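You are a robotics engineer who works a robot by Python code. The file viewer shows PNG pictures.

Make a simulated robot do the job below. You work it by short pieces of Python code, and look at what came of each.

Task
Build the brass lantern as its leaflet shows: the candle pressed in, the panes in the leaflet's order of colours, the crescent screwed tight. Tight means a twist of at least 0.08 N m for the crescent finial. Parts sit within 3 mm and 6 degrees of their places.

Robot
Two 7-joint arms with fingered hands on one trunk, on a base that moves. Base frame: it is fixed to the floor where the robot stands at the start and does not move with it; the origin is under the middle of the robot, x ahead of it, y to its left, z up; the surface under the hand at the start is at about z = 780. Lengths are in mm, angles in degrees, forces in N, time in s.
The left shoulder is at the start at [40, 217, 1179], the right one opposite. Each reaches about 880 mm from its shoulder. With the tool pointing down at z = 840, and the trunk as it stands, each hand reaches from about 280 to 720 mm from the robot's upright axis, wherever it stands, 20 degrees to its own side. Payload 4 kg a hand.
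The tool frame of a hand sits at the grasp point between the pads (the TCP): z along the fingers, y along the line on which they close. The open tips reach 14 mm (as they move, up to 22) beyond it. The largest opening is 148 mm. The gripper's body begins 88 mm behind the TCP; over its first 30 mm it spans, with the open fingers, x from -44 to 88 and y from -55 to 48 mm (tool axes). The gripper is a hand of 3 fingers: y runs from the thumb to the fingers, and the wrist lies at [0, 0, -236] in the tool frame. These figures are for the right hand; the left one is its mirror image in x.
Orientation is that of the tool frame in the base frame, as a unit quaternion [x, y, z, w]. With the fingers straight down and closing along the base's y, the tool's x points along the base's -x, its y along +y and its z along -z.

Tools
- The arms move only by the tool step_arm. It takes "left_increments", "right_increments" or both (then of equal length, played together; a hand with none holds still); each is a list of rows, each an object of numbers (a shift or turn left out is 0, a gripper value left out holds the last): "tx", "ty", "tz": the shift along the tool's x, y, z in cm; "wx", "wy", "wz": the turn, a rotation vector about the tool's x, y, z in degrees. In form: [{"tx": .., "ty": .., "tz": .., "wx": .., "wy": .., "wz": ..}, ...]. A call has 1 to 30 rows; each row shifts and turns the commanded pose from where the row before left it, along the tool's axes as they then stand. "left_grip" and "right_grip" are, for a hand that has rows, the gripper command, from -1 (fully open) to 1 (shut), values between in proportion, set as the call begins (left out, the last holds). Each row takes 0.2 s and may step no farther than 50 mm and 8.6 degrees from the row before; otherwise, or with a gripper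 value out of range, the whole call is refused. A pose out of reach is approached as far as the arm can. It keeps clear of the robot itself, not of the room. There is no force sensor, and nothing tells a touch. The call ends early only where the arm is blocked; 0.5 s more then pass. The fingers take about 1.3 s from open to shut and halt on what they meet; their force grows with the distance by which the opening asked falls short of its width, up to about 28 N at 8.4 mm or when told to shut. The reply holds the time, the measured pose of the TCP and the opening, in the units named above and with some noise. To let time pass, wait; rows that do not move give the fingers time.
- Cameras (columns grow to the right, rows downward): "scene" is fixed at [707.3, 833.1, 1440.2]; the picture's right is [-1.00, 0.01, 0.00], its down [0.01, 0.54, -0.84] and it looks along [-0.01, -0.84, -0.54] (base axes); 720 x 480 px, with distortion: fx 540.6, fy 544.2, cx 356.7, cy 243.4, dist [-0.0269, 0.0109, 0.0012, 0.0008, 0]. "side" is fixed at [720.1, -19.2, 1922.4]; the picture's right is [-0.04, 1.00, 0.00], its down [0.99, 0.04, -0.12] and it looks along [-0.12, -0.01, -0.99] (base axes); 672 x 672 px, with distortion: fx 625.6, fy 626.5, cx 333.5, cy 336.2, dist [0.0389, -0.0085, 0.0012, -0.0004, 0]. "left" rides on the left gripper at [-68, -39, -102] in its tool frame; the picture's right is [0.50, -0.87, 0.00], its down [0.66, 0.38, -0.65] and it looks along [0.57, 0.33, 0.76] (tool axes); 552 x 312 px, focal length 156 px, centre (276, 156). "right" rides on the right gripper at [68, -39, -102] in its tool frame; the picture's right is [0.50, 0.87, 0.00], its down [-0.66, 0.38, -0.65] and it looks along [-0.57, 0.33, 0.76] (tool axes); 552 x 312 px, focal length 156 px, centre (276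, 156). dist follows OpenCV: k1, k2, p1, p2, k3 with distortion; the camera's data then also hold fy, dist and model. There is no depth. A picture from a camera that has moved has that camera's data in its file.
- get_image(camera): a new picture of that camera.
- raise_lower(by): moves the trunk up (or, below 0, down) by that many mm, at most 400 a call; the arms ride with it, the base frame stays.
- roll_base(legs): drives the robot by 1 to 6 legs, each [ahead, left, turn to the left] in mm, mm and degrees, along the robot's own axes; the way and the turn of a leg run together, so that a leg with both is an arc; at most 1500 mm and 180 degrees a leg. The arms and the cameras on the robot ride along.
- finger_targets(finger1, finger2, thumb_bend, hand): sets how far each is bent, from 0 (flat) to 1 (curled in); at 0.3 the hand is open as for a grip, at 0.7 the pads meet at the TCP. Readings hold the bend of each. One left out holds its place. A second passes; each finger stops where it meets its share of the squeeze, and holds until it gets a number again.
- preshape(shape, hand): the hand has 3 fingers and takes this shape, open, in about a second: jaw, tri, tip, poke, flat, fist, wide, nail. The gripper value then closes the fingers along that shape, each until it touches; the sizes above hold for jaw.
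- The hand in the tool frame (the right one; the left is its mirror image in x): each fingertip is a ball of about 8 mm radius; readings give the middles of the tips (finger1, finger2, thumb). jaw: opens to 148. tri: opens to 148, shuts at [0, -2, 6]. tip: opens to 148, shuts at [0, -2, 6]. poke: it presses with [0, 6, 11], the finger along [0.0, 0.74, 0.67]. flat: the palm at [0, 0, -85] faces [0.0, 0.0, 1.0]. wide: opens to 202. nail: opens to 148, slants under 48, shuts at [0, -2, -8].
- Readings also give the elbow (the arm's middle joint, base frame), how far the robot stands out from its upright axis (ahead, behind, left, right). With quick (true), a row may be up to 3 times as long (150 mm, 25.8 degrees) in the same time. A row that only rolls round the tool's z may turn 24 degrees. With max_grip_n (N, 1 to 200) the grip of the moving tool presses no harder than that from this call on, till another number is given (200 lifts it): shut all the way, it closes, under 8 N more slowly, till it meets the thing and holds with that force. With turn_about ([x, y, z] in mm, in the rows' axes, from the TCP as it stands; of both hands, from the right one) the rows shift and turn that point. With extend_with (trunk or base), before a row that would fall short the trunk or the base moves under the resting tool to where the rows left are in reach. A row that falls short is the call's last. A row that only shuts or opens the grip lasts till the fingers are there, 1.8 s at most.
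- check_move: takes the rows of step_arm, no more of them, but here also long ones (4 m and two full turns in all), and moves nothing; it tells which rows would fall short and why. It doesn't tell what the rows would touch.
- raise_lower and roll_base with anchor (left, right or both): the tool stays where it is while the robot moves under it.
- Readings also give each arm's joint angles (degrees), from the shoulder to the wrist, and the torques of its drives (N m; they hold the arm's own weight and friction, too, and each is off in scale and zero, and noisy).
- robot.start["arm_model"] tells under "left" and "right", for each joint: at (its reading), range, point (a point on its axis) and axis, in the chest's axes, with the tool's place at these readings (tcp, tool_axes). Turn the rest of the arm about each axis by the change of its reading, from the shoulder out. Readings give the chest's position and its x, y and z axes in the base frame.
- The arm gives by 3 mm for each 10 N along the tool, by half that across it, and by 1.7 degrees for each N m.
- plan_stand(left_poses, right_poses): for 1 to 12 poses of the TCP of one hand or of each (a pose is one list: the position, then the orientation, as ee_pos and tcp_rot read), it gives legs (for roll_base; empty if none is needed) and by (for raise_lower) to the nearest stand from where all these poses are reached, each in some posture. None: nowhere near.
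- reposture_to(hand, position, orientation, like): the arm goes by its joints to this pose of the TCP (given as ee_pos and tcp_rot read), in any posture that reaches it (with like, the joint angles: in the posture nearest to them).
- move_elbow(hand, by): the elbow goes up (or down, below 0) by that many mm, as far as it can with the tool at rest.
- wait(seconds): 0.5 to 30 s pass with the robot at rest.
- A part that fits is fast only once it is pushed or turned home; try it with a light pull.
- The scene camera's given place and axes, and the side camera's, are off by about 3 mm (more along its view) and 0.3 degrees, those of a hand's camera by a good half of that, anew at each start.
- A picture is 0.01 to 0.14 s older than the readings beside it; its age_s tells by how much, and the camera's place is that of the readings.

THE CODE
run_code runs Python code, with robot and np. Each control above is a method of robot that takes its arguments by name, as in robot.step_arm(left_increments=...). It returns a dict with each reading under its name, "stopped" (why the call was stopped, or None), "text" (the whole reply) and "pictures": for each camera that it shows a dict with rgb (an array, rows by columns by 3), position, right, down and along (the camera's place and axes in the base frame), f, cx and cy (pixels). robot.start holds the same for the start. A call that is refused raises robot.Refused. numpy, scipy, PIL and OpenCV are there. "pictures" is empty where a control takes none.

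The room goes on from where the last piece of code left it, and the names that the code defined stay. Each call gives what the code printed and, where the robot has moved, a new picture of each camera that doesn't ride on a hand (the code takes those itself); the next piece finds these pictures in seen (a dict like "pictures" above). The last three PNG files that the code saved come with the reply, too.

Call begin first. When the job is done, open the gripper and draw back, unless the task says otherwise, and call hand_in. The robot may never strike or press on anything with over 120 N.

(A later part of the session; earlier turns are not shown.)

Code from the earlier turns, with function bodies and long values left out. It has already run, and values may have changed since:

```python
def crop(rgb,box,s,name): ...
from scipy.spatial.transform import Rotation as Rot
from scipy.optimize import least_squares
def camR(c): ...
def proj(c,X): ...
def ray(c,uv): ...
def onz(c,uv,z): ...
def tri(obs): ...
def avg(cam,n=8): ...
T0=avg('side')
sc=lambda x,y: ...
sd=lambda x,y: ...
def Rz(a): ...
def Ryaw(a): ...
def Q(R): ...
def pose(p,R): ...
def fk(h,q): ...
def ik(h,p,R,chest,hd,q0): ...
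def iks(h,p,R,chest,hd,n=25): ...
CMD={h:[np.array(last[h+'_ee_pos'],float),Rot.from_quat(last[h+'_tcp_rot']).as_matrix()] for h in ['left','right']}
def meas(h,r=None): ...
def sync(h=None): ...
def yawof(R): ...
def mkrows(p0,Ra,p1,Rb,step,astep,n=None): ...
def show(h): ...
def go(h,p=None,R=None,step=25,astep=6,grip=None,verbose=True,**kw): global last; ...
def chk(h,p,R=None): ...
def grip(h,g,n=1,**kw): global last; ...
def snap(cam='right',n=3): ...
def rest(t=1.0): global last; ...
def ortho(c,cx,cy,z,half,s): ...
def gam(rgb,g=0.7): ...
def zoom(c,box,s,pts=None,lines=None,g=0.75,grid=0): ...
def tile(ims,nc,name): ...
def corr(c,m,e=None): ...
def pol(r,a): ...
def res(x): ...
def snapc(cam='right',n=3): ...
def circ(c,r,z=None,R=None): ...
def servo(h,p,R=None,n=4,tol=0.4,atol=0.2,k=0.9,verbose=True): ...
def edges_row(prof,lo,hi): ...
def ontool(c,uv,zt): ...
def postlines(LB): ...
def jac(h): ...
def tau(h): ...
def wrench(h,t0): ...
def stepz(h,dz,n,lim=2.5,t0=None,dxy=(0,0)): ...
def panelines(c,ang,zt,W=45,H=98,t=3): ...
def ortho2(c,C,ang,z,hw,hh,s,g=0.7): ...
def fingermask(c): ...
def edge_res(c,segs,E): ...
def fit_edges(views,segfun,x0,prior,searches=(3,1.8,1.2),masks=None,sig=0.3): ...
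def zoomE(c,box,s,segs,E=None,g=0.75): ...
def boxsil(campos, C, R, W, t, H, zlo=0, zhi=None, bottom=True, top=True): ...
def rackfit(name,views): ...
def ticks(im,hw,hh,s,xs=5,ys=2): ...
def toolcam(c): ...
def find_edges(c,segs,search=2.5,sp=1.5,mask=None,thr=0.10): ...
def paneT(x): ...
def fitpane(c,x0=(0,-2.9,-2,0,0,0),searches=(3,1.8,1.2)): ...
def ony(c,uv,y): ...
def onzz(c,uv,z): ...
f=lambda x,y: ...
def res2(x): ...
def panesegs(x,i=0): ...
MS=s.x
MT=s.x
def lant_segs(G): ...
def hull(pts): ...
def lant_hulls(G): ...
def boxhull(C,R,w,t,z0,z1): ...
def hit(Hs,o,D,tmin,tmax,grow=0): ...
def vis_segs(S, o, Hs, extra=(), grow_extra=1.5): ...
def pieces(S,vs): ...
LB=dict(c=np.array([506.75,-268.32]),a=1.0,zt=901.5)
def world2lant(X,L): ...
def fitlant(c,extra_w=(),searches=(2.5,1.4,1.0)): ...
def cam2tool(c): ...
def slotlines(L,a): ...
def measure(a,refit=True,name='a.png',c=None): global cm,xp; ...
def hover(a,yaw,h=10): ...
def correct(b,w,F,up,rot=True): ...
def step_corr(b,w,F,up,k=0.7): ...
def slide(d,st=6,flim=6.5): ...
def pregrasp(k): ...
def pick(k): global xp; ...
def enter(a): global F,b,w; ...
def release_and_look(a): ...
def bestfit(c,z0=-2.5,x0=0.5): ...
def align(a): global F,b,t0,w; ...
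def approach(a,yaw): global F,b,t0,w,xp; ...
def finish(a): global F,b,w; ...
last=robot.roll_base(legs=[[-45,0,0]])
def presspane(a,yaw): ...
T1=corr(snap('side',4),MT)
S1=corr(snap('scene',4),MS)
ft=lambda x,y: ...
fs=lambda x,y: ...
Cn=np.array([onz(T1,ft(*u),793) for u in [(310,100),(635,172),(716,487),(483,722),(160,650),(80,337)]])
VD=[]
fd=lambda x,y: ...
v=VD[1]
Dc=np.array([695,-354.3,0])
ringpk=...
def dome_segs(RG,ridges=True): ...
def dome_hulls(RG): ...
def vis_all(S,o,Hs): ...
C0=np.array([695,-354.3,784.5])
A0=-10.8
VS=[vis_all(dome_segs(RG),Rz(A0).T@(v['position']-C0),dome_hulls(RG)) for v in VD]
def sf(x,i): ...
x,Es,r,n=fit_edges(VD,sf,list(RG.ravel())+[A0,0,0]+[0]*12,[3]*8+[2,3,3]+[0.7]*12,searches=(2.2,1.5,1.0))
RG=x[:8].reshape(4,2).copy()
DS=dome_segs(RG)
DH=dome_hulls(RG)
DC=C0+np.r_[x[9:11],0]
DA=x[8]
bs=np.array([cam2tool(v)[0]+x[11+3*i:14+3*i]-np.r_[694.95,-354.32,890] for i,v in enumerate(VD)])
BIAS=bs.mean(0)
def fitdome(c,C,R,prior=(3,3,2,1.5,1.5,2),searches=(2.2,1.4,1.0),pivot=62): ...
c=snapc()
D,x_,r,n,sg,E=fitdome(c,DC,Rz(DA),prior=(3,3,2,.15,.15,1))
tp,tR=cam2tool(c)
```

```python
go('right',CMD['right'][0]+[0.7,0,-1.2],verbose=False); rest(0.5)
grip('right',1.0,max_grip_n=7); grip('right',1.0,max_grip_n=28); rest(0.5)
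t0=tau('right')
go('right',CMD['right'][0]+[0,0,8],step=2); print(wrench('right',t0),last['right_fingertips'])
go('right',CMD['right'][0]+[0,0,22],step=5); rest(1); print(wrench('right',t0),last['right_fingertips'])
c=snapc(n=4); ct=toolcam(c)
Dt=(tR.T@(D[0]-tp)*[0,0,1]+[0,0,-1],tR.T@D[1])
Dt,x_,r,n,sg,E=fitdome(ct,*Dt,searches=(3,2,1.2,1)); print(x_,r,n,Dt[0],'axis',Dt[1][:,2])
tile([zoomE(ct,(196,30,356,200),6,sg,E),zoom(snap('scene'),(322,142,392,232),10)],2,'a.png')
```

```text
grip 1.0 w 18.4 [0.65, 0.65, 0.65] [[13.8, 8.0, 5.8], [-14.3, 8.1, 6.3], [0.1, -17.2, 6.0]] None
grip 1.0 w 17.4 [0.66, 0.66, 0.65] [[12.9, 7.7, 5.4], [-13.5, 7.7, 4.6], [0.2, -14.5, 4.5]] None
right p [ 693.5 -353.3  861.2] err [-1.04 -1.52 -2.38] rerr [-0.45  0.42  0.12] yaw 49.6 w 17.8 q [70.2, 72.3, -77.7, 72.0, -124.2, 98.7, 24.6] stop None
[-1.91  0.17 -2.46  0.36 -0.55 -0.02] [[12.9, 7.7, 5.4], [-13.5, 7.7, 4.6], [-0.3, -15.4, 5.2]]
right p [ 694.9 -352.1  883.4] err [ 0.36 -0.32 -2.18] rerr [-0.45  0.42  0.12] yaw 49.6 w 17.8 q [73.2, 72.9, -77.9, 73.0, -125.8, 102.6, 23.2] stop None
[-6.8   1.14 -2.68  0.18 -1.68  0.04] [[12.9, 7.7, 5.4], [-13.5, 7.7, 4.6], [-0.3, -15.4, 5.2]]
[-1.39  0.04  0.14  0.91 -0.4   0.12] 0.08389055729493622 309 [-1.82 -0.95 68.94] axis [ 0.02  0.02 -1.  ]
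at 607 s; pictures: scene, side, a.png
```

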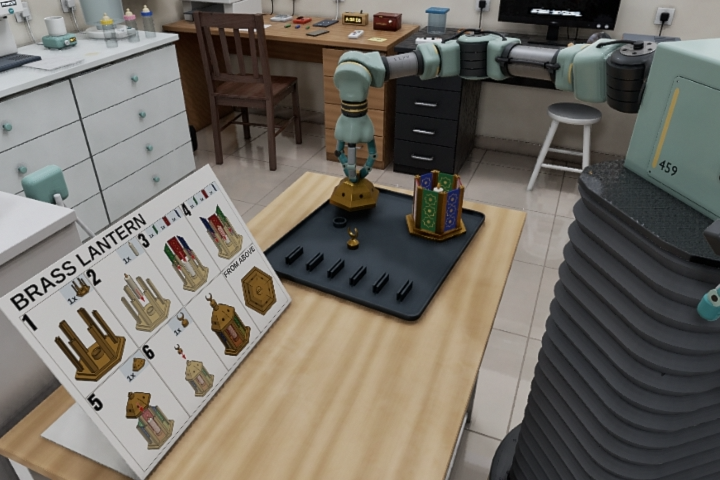

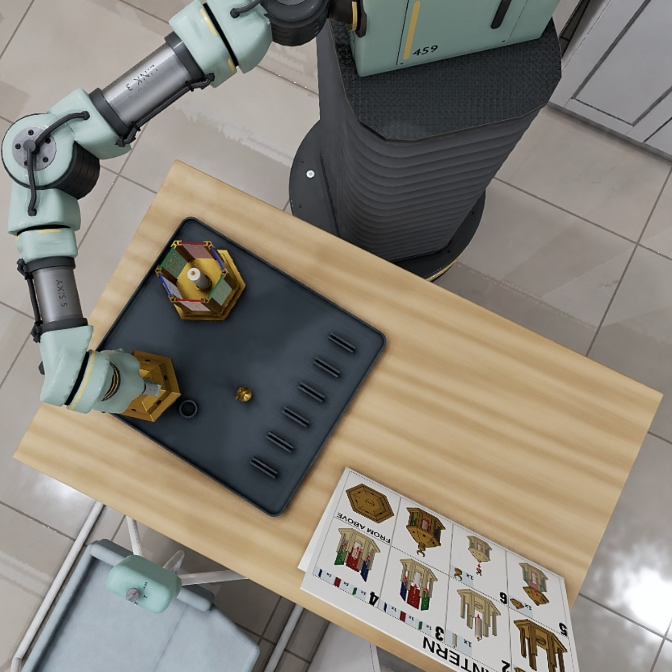

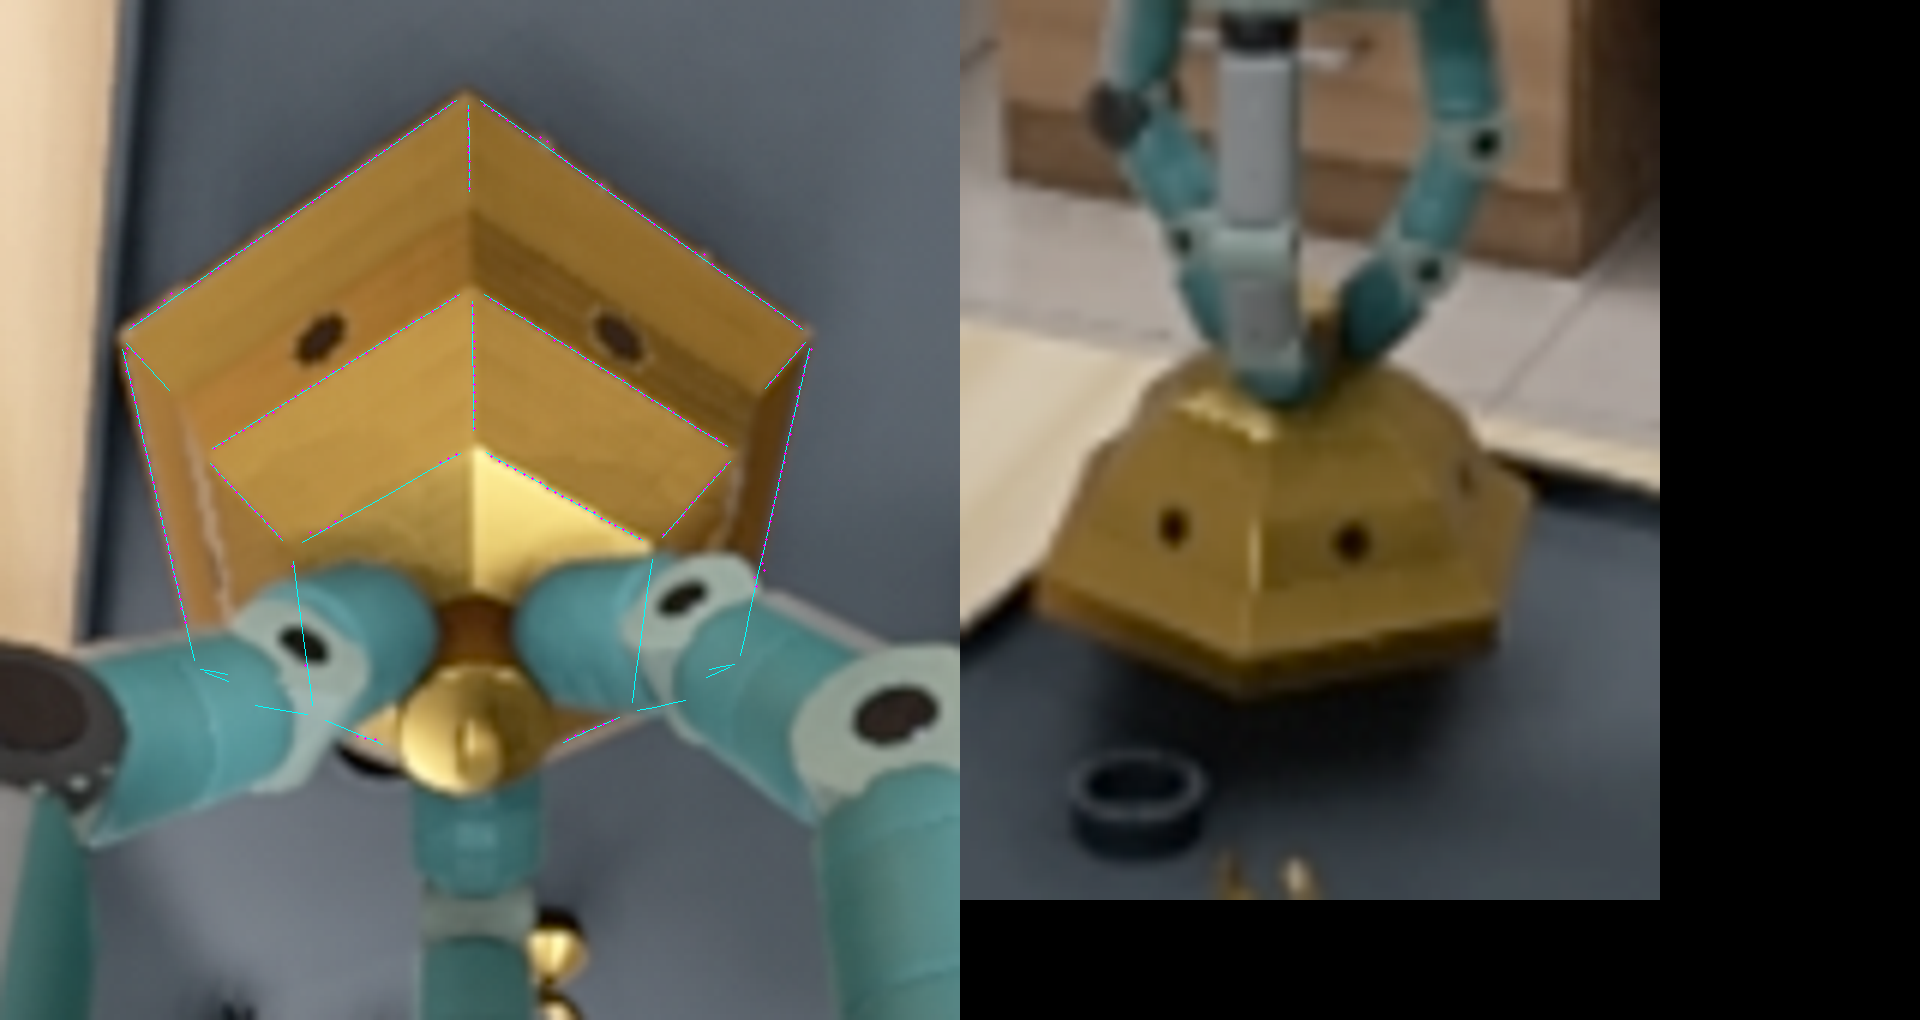

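```python
def dmeasure(name='a.png'):
    global Dt,cm
    cm=c=snapc(n=4); ct=toolcam(c)
    Dt,x_,r,n,sg,E=fitdome(ct,*Dt,searches=(1.8,1.2,1)); tp,tR=cam2tool(c)
    Dw=(tp+tR@Dt[0],tR@Dt[1])
    dpts=np.array([pol(RG[0][0],30+60*k)+[0,0,z] for k in range(6) for z in (0,RG[0][1])]+[pol(RG[2][0],30+60*k)+[0,0,RG[2][1]] for k in range(6)])@Dw[1].T+Dw[0]
    L,x,r2,n2,sg2,E2=fitlant(c,[dpts])
    b=world2lant(Dw[0],L); w=np.degrees(Rot.from_matrix(L[1].T@Dw[1]).as_rotvec())
    print('dome in hand',Dt[0],Dt[1][:,2],'%.2f'%r,'| lant',x,'%.2f'%r2,n2,'| off',b,'rot',w,'F',wrench('right',t0)[:3])
    im=zoomE(c,(206,25,346,145),7,list(sg2)+list(np.array(sg)@tR.T+tp),E2)
    s=corr(snap('scene',3),MS)
    tile([im,zoom(s,(400,140,472,245),8)],2,name)
    return b,w,L[1]
def dcorrect(b,w,F,up,k=1,rot=True):
    p0,Ra=CMD['right']; bt=Dt[0]
    Rb=Rot.from_rotvec(-np.radians(F@w)).as_matrix()@Ra if rot else Ra
    go('right',p0+Ra@bt+F@(np.array([0,0,up])-b*[k,k,1])-Rb@bt,Rb,step=2.5,verbose=False); rest(0.7)
Rh=Rz(LB['a'])@Dt[1].T; p=np.r_[LB['c'],LB['zt']+13]-Rh@Dt[0]-[0.7,-1.2,-1.5]
go('right',CMD['right'][0]*[1,1,0]+[0,0,1005],step=12,verbose=False)
go('right',p+[0,0,18],Rh,step=15,verbose=False)
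go('right',p,step=5); rest(1); t0=tau('right')
b,w,F=dmeasure()
```

```text
right p [ 505.4 -267.9  983.2] err [-0.54 -0.63 -1.77] rerr [-0.38  0.4   0.24] yaw 61.6 w 17.5 q [86.1, 93.6, -78.2, 126.4, -126.0, 121.3, 35.1] stop None
dome in hand [-1.55 -0.98 69.11] [ 0.01  0.01 -1.  ] 0.14 | lant [ 0.78  0.32 -0.94  0.01  0.   -0.05] 0.20 86 | off [-1.5   0.34 13.91] rot [-0.82  0.87 -0.4 ] F [-0. -0. -0.]
at 616 s; pictures: scene, side, a.png
```

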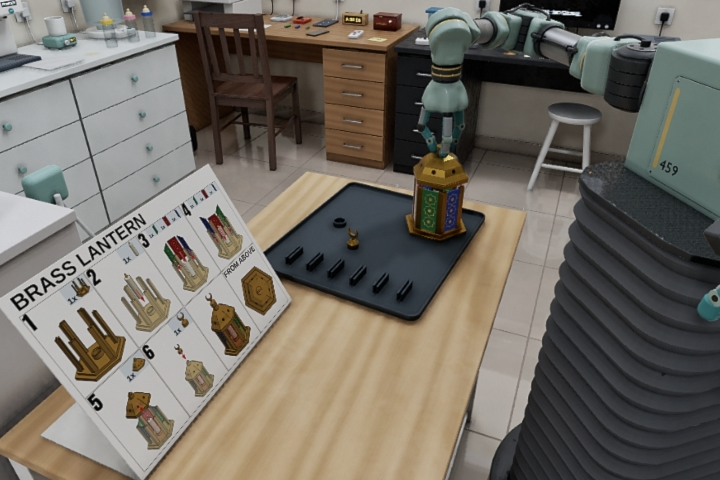

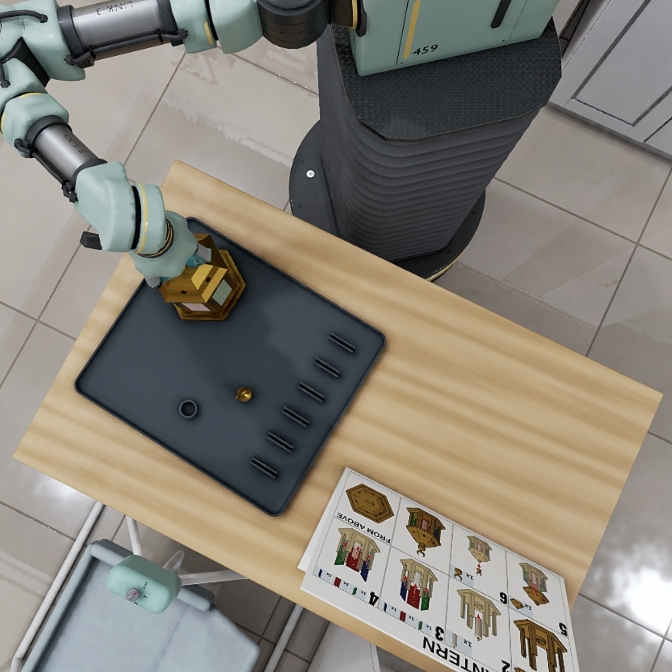

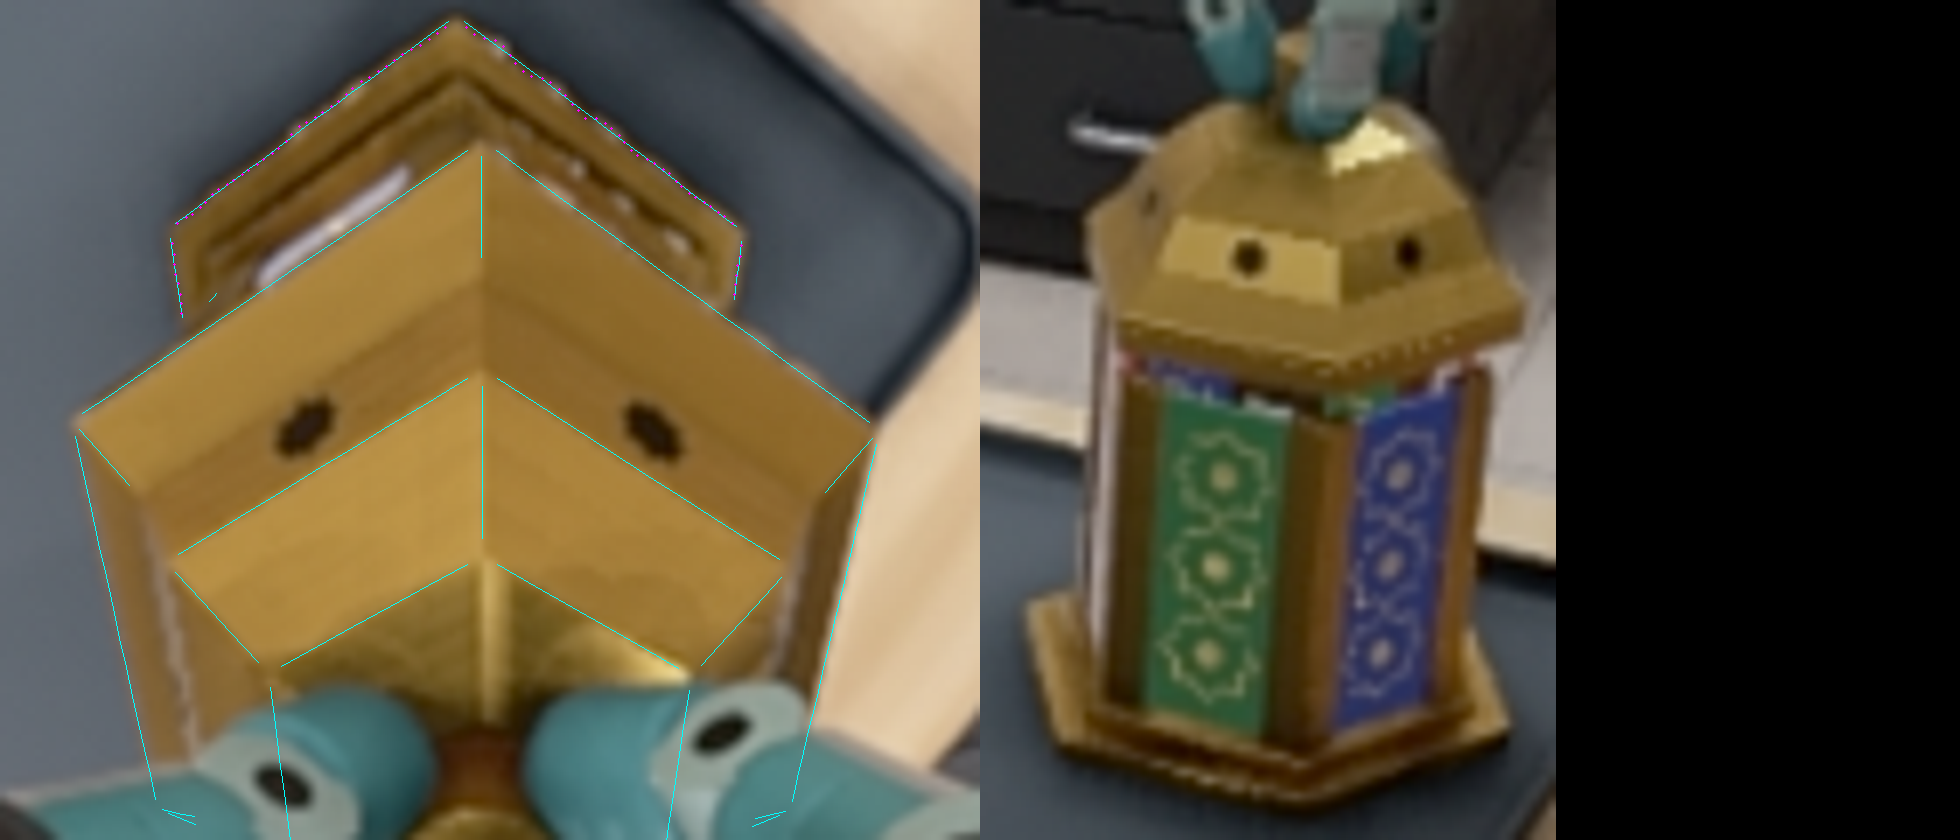

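```python
dcorrect(b,w,F,8); b,w,F=dmeasure()
dcorrect(b,w,F,4.5,k=0.7,rot=np.abs(w).max()>0.4); b,w,F=dmeasure(); t0=tau('right')
dcorrect(b,w,F,2,k=0.5,rot=False); b,w,F=dmeasure()
```

```text
dome in hand [-1.58 -1.   68.97] [ 0.01  0.02 -1.  ] 0.15 | lant [ 1.45  0.27  0.06  0.   -0.01  0.  ] 0.23 88 | off [ 0.54 -0.15  7.64] rot [ 0.21  0.01 -0.45] F [ 1.85 -1.17  1.09]
dome in hand [-1.43 -1.03 69.03] [ 0.01  0.02 -1.  ] 0.16 | lant [ 1.42  1.02 -0.9   0.01 -0.   -0.18] 0.25 88 | off [0.93 0.3  5.  ] rot [-0.01 -0.45  0.51] F [ 1.   -0.41  1.08]
dome in hand [-1.49 -0.95 69.19] [ 0.01  0.01 -1.  ] 0.12 | lant [-0.07  0.02 -0.63  0.   -0.   -0.24] 0.22 88 | off [-0.53  0.14  1.15] rot [ 0.06 -0.22  1.05] F [ 0.68 -0.02 -0.02]
at 621 s; pictures: scene, side, a.png
```

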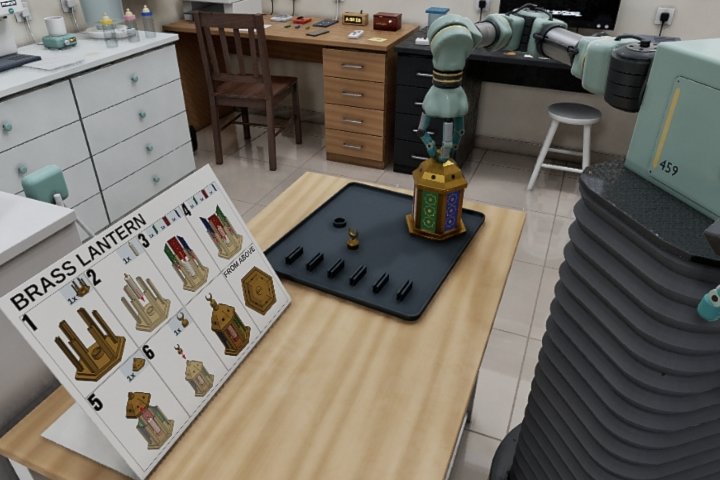

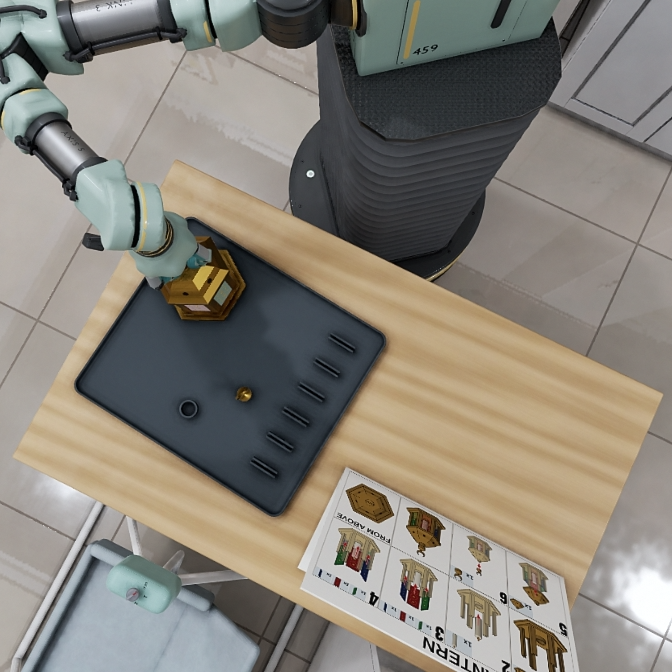

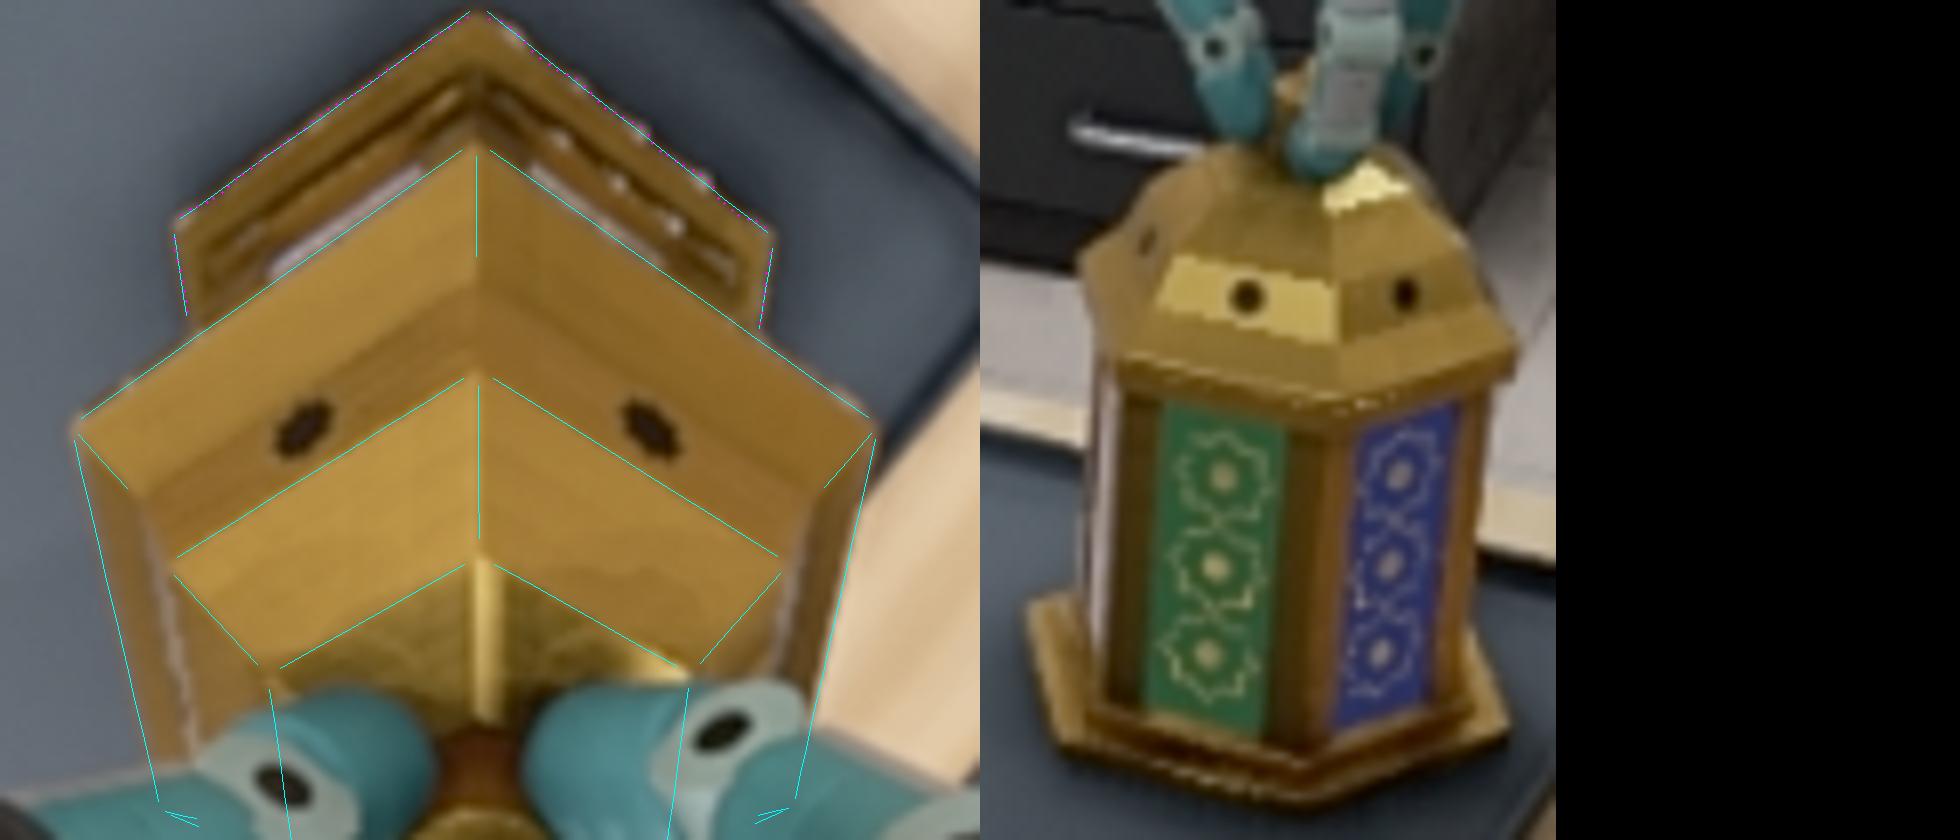

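```python
dcorrect(b,w*[0,0,0.7],F,0.5,k=0.4); b,w,F=dmeasure()
for i in range(8):
    dcorrect(b,w,F,b[2]-1.5,k=0.3 if i<2 else 0.0,rot=False); b,w,F=dmeasure(); print(meas('right')[0],CMD['right'][0])
    if wrench('right',t0)[2]>5: break
```

```text
dome in hand [-1.71 -0.95 69.07] [ 0.01  0.01 -1.  ] 0.14 | lant [ 0.67  1.28 -0.43  0.01  0.    0.24] 0.21 88 | off [-0.27  0.01  0.62] rot [ 0.33 -0.26 -0.23] F [ 1.39 -0.06 -0.16]
dome in hand [-1.86 -0.8  69.09] [ 0.02  0.01 -1.  ] 0.14 | lant [ 0.25  1.21 -1.37  0.01  0.01 -0.06] 0.21 88 | off [-0.27  0.07 -0.41] rot [ 0.51 -0.26  0.12] F [2.74 0.56 0.25]
[ 505.8 -269.4  969.4] [ 505.85 -268.46  970.76]
dome in hand [-1.75 -0.81 69.13] [ 0.01  0.01 -1.  ] 0.12 | lant [ 0.88  1.36 -0.64  0.01 -0.   -0.24] 0.22 88 | off [ 0.03 -0.28 -2.14] rot [ 0.46 -0.17  0.19] F [ 1.96 -0.33 -0.22]
[ 505.8 -270.2  966.7] [ 505.93 -268.48  969.26]
dome in hand [-1.62 -1.15 69.08] [ 0.01  0.02 -1.  ] 0.11 | lant [ 0.26  0.16 -1.17  0.   -0.   -0.23] 0.21 88 | off [ 0.44  0.33 -3.11] rot [ 0.11 -0.22  0.36] F [ 2.15 -0.48 -0.16]
[ 505.3 -268.   966.1] [ 505.93 -268.48  967.76]
dome in hand [-1.69 -1.04 69.15] [ 0.01  0.02 -1.  ] 0.10 | lant [ 0.28 -0.4  -1.74  0.    0.   -0.  ] 0.19 88 | off [ 0.44  0.07 -4.63] rot [ 0.23 -0.29  0.08] F [ 1.8   0.37 -0.7 ]
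[ 506.4 -268.9  964.8] [ 505.93 -268.47  966.26]
dome in hand [-1.45 -1.09 69.11] [ 0.01  0.02 -1.  ] 0.10 | lant [ 1.61  0.57 -0.99  0.01 -0.01  0.15] 0.22 88 | off [ 0.81  0.3  -5.85] rot [-0.19 -0.12 -0.13] F [1.38 1.16 1.29]
[ 506.6 -266.7  963.3] [ 505.93 -268.47  964.76]
dome in hand [-1.36 -1.09 69.18] [ 0.    0.02 -1.  ] 0.10 | lant [ 0.28  0.   -0.64  0.   -0.    0.2 ] 0.23 88 | off [ 0.06 -0.18 -5.96] rot [-0.23 -0.09 -0.18] F [ 1.37 -0.14  4.49]
[ 505.  -269.   963.1] [ 505.93 -268.47  963.26]
dome in hand [-1.26 -1.1  69.19] [ 0.    0.02 -1.  ] 0.10 | lant [ 0.29 -0.01 -0.65  0.   -0.01  0.13] 0.20 88 | off [ 0.04 -0.25 -5.96] rot [-0.35 -0.04 -0.08] F [ 2.3  -1.24  5.46]
[ 505.  -268.9  963. ] [ 505.93 -268.47  961.76]
at 634 s; pictures: scene, side, a.png
```

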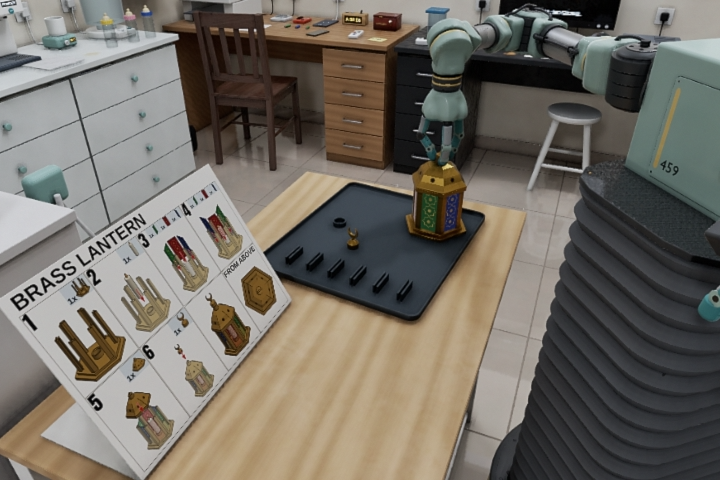

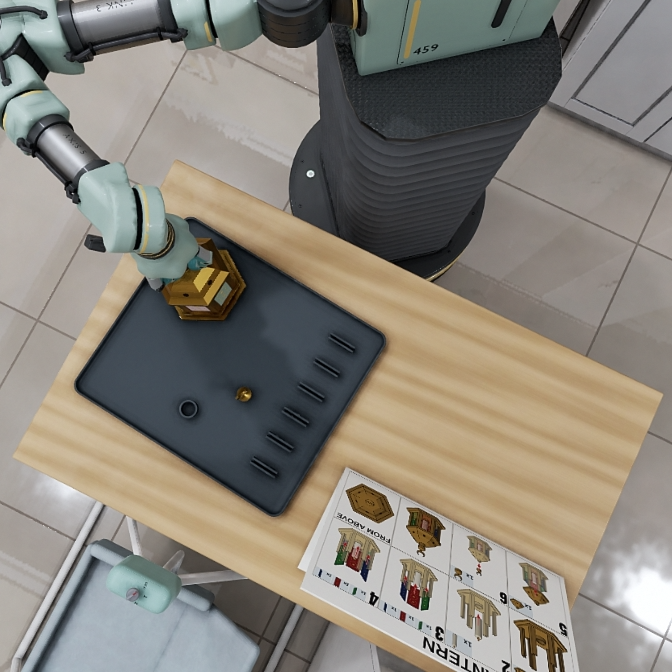

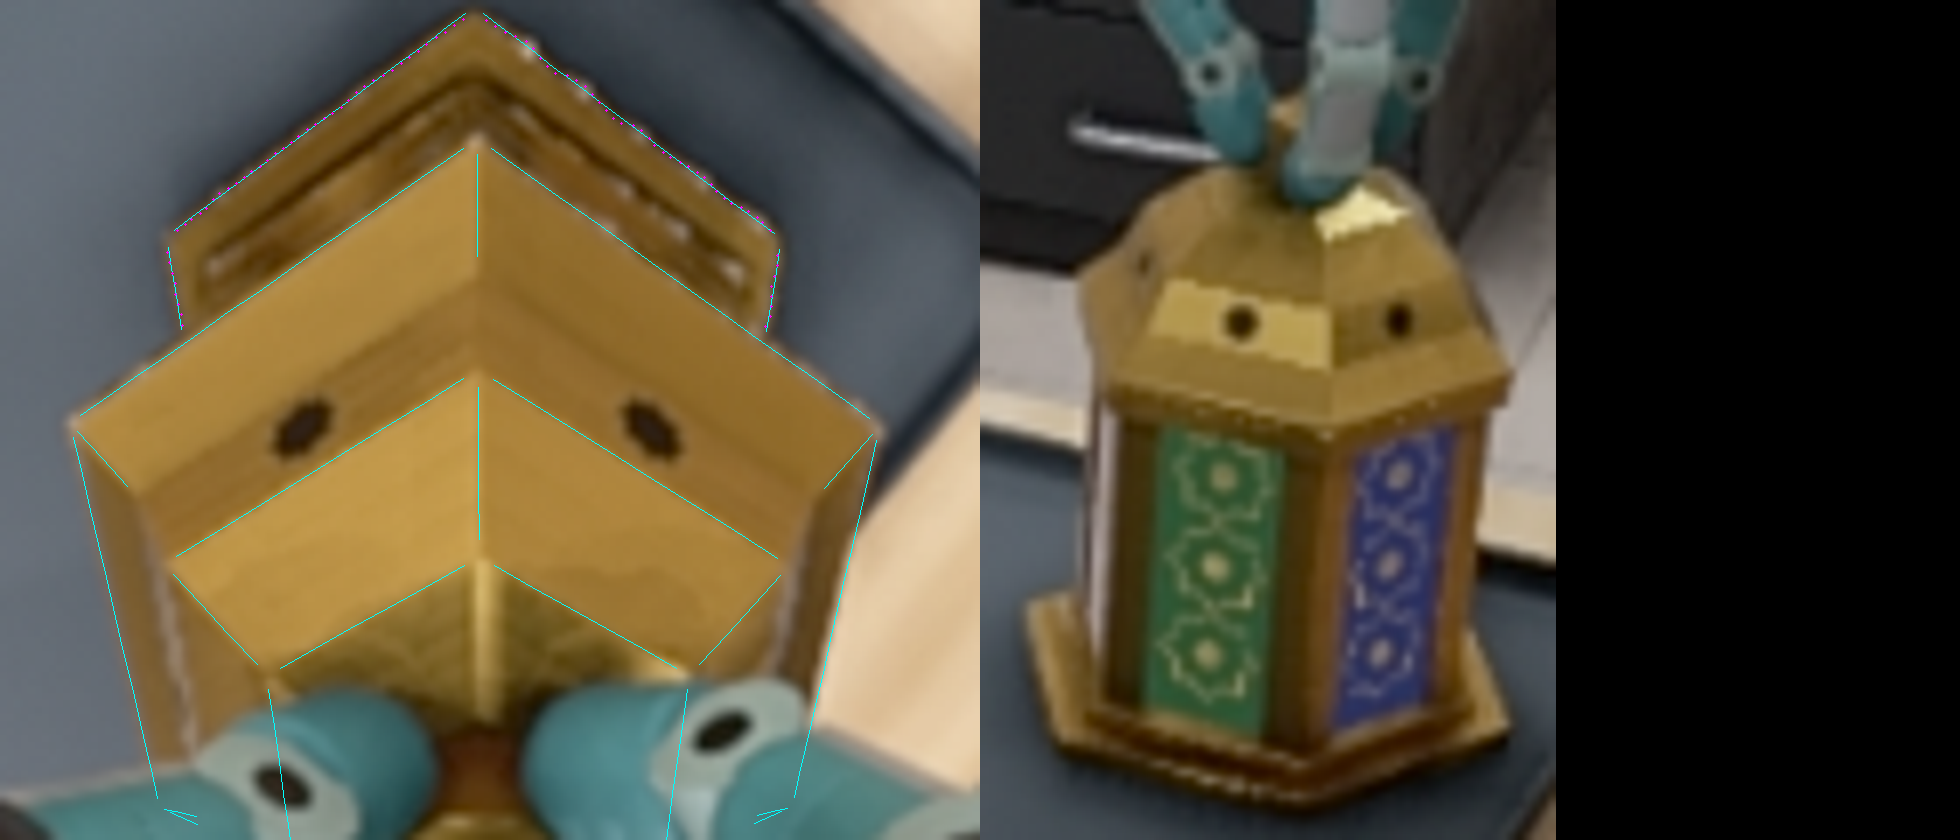

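```python
for i in range(8):
    go('right',CMD['right'][0]+[0,0,-1.4],verbose=False); rest(0.5); Fz=wrench('right',t0)[2]; print(meas('right')[0],round(Fz,1),[t[2] for t in last['right_fingertips']])
    if Fz>21: break
b,w,F=dmeasure()
go('right',CMD['right'][0]*[1,1,0]+[0,0,963],step=2.5); rest(0.5); b,w,F=dmeasure()
```

```text
[ 505.  -268.8  963. ] 7.9 [5.0, 5.2, 5.2]
[ 505.  -268.7  962.9] 11.3 [5.0, 5.2, 5.2]
[ 505.  -268.6  962.9] 13.7 [5.0, 5.2, 5.2]
[ 506.6 -268.4  963.9] 17.8 [5.0, 5.2, 4.8]
[ 506.6 -268.4  963.9] 19.3 [5.0, 4.0, 4.8]
[ 506.7 -268.3  963.8] 20.7 [5.0, 4.0, 4.8]
[ 506.7 -268.3  963.7] 24.8 [5.0, 4.0, 4.8]
dome in hand [-0.88 -0.81 68.44] [ 0.    0.01 -1.  ] 0.12 | lant [ 0.16  0.14 -0.09  0.    0.01  0.11] 0.26 84 | off [ 0.08 -0.31 -6.11] rot [-0.42 -0.08 -0.13] F [ 0.6  -3.11 24.82]
right p [ 507.  -268.5  964. ] err [ 1.07 -0.03  1.  ] rerr [-0.26  0.25  0.03] yaw 61.5 w 19.0 q [83.7, 94.8, -80.3, 127.0, -124.6, 113.7, 38.6] stop None
dome in hand [-1.25 -0.75 68.67] [ 0.01  0.01 -1.  ] 0.10 | lant [ 0.96  1.12 -2.33  0.01  0.    0.15] 0.23 88 | off [ 0.12 -0.2  -6.29] rot [-0.16 -0.07 -0.24] F [3.32 0.13 3.96]
at 644 s; pictures: scene, side, a.png
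```

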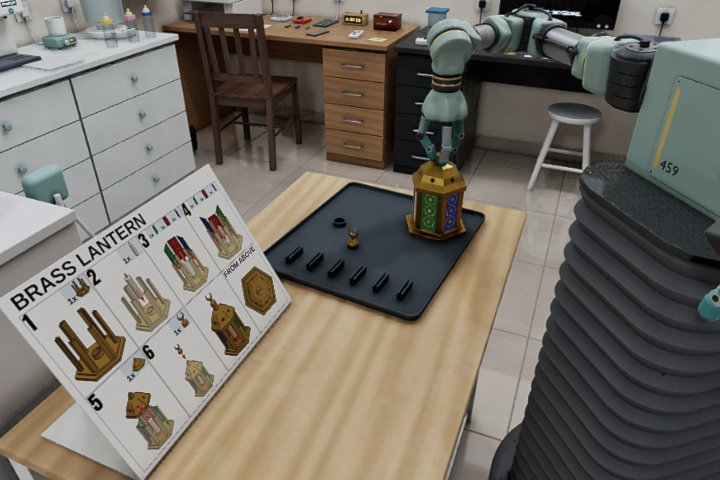

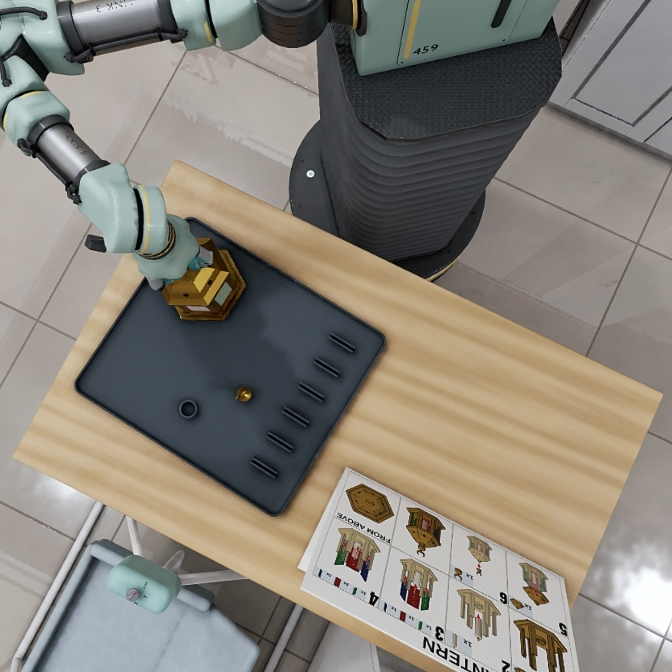

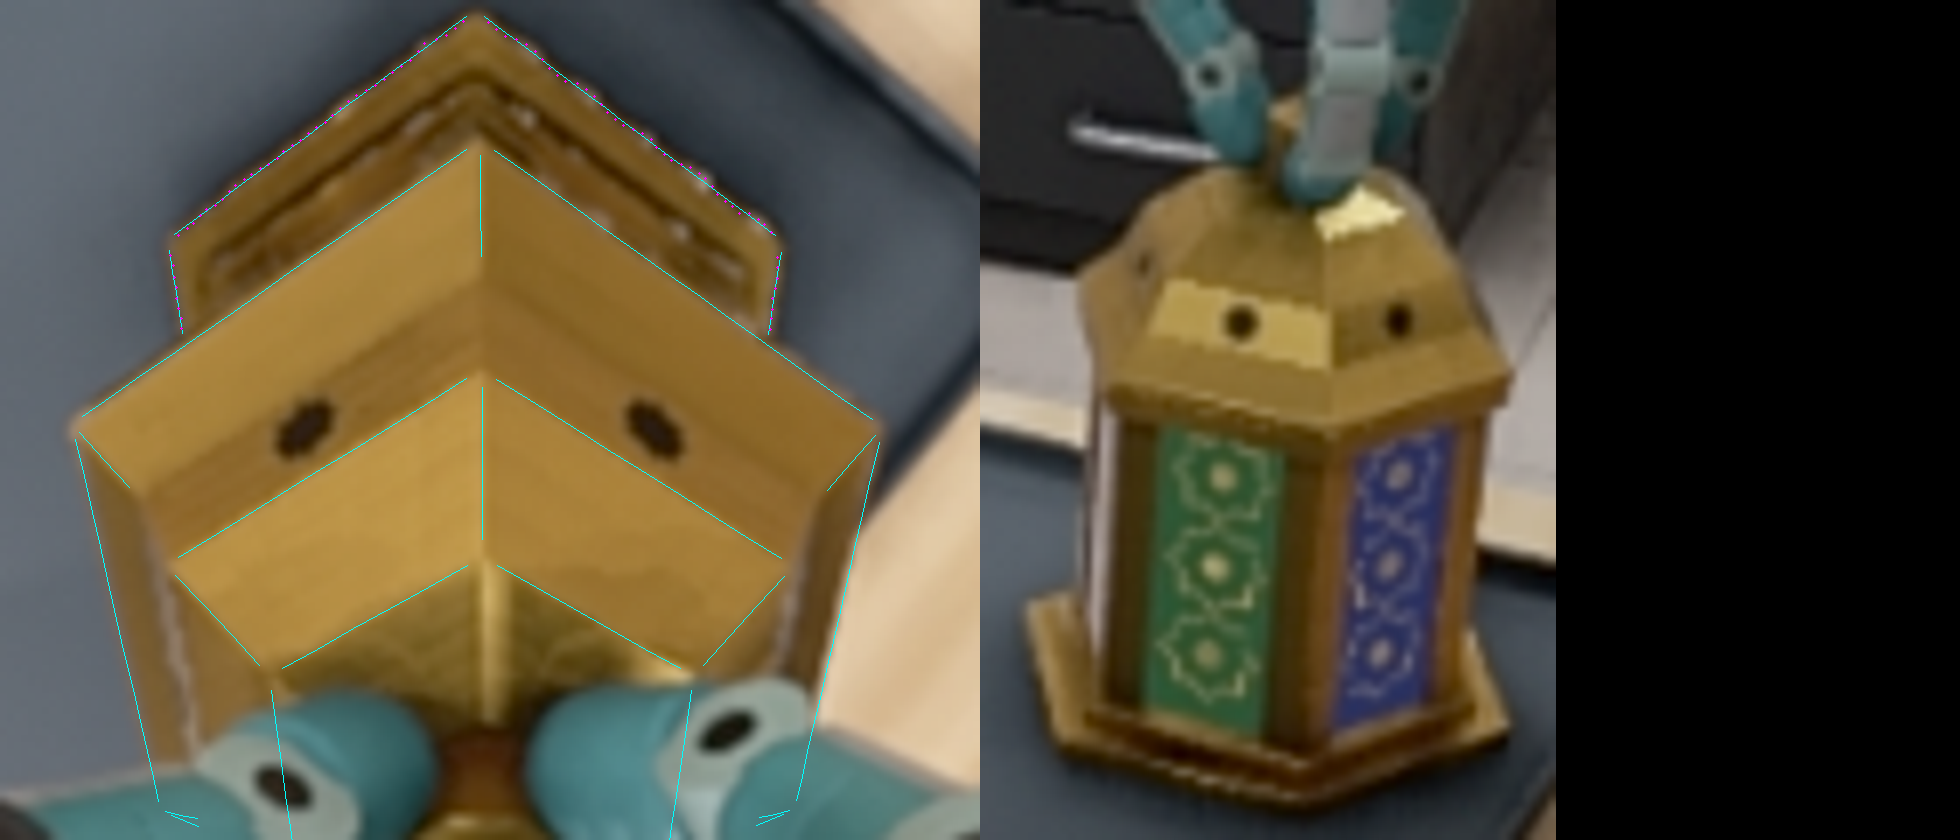

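```python
grip('right',0.3,n=3); go('right',CMD['right'][0]+[0,0,4],step=2,verbose=False); grip('right',-0.3); rest(0.5)
cs=snapc(n=4)
D,x_,r,n,sg,E=fitdome(cs,np.r_[LB['c'],895.4],Rz(1),prior=(3,3,2,.3,.3,1)); print(x_,r,n)
L3=[circ(D[0]+[0,0,70.8],11),circ(D[0]+[0,0,70.8],3),circ(D[0]+[0,0,79],3)]
i1=zoom(cs,(251,115,301,175),14,lines=L3); i1b=zoom(cs,(251,115,301,175),14)
go('right',CMD['right'][0]+[0,0,45],step=10,verbose=False)
FC=np.array([702.,-184.5])
go('right',np.r_[FC,1010],Ryaw(60),verbose=False); go('right',np.r_[FC,900],verbose=False)
VF=[]
for y in [0,60,120,180]:
    go('right',np.r_[FC,862],Ryaw(y),step=10,astep=8,verbose=False); rest(); VF.append(snapc(n=4))
show('right')
tile([i1,i1b],2,'b.png')
tile([zoom(v,(251,85,301,145),12) for v in VF],2,'a.png')
```

```text
grip 0.3 w 52.5 [0.56, 0.56, 0.56] [[30.7, 16.8, 5.7], [-30.1, 17.0, 5.8], [0.0, -34.5, 6.3]] None
grip -0.3 w 95.1 [0.44, 0.44, 0.45] [[47.5, 28.3, 5.5], [-48.4, 27.1, 6.0], [0.4, -56.7, 5.5]] None
[ 0.11  0.73 -0.49 -0.27 -0.09 -0.02] 0.09141229412697015 368
right p [ 701.3 -184.   859.8] err [-0.7  0.5 -2.2] rerr [-0.34  0.46 -0.23] yaw 179.8 w 95.2 q [79.2, 61.1, -90.0, 86.7, -124.3, 96.6, -78.0] stop None
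at 666 s; pictures: scene, side, b.png, a.png
```

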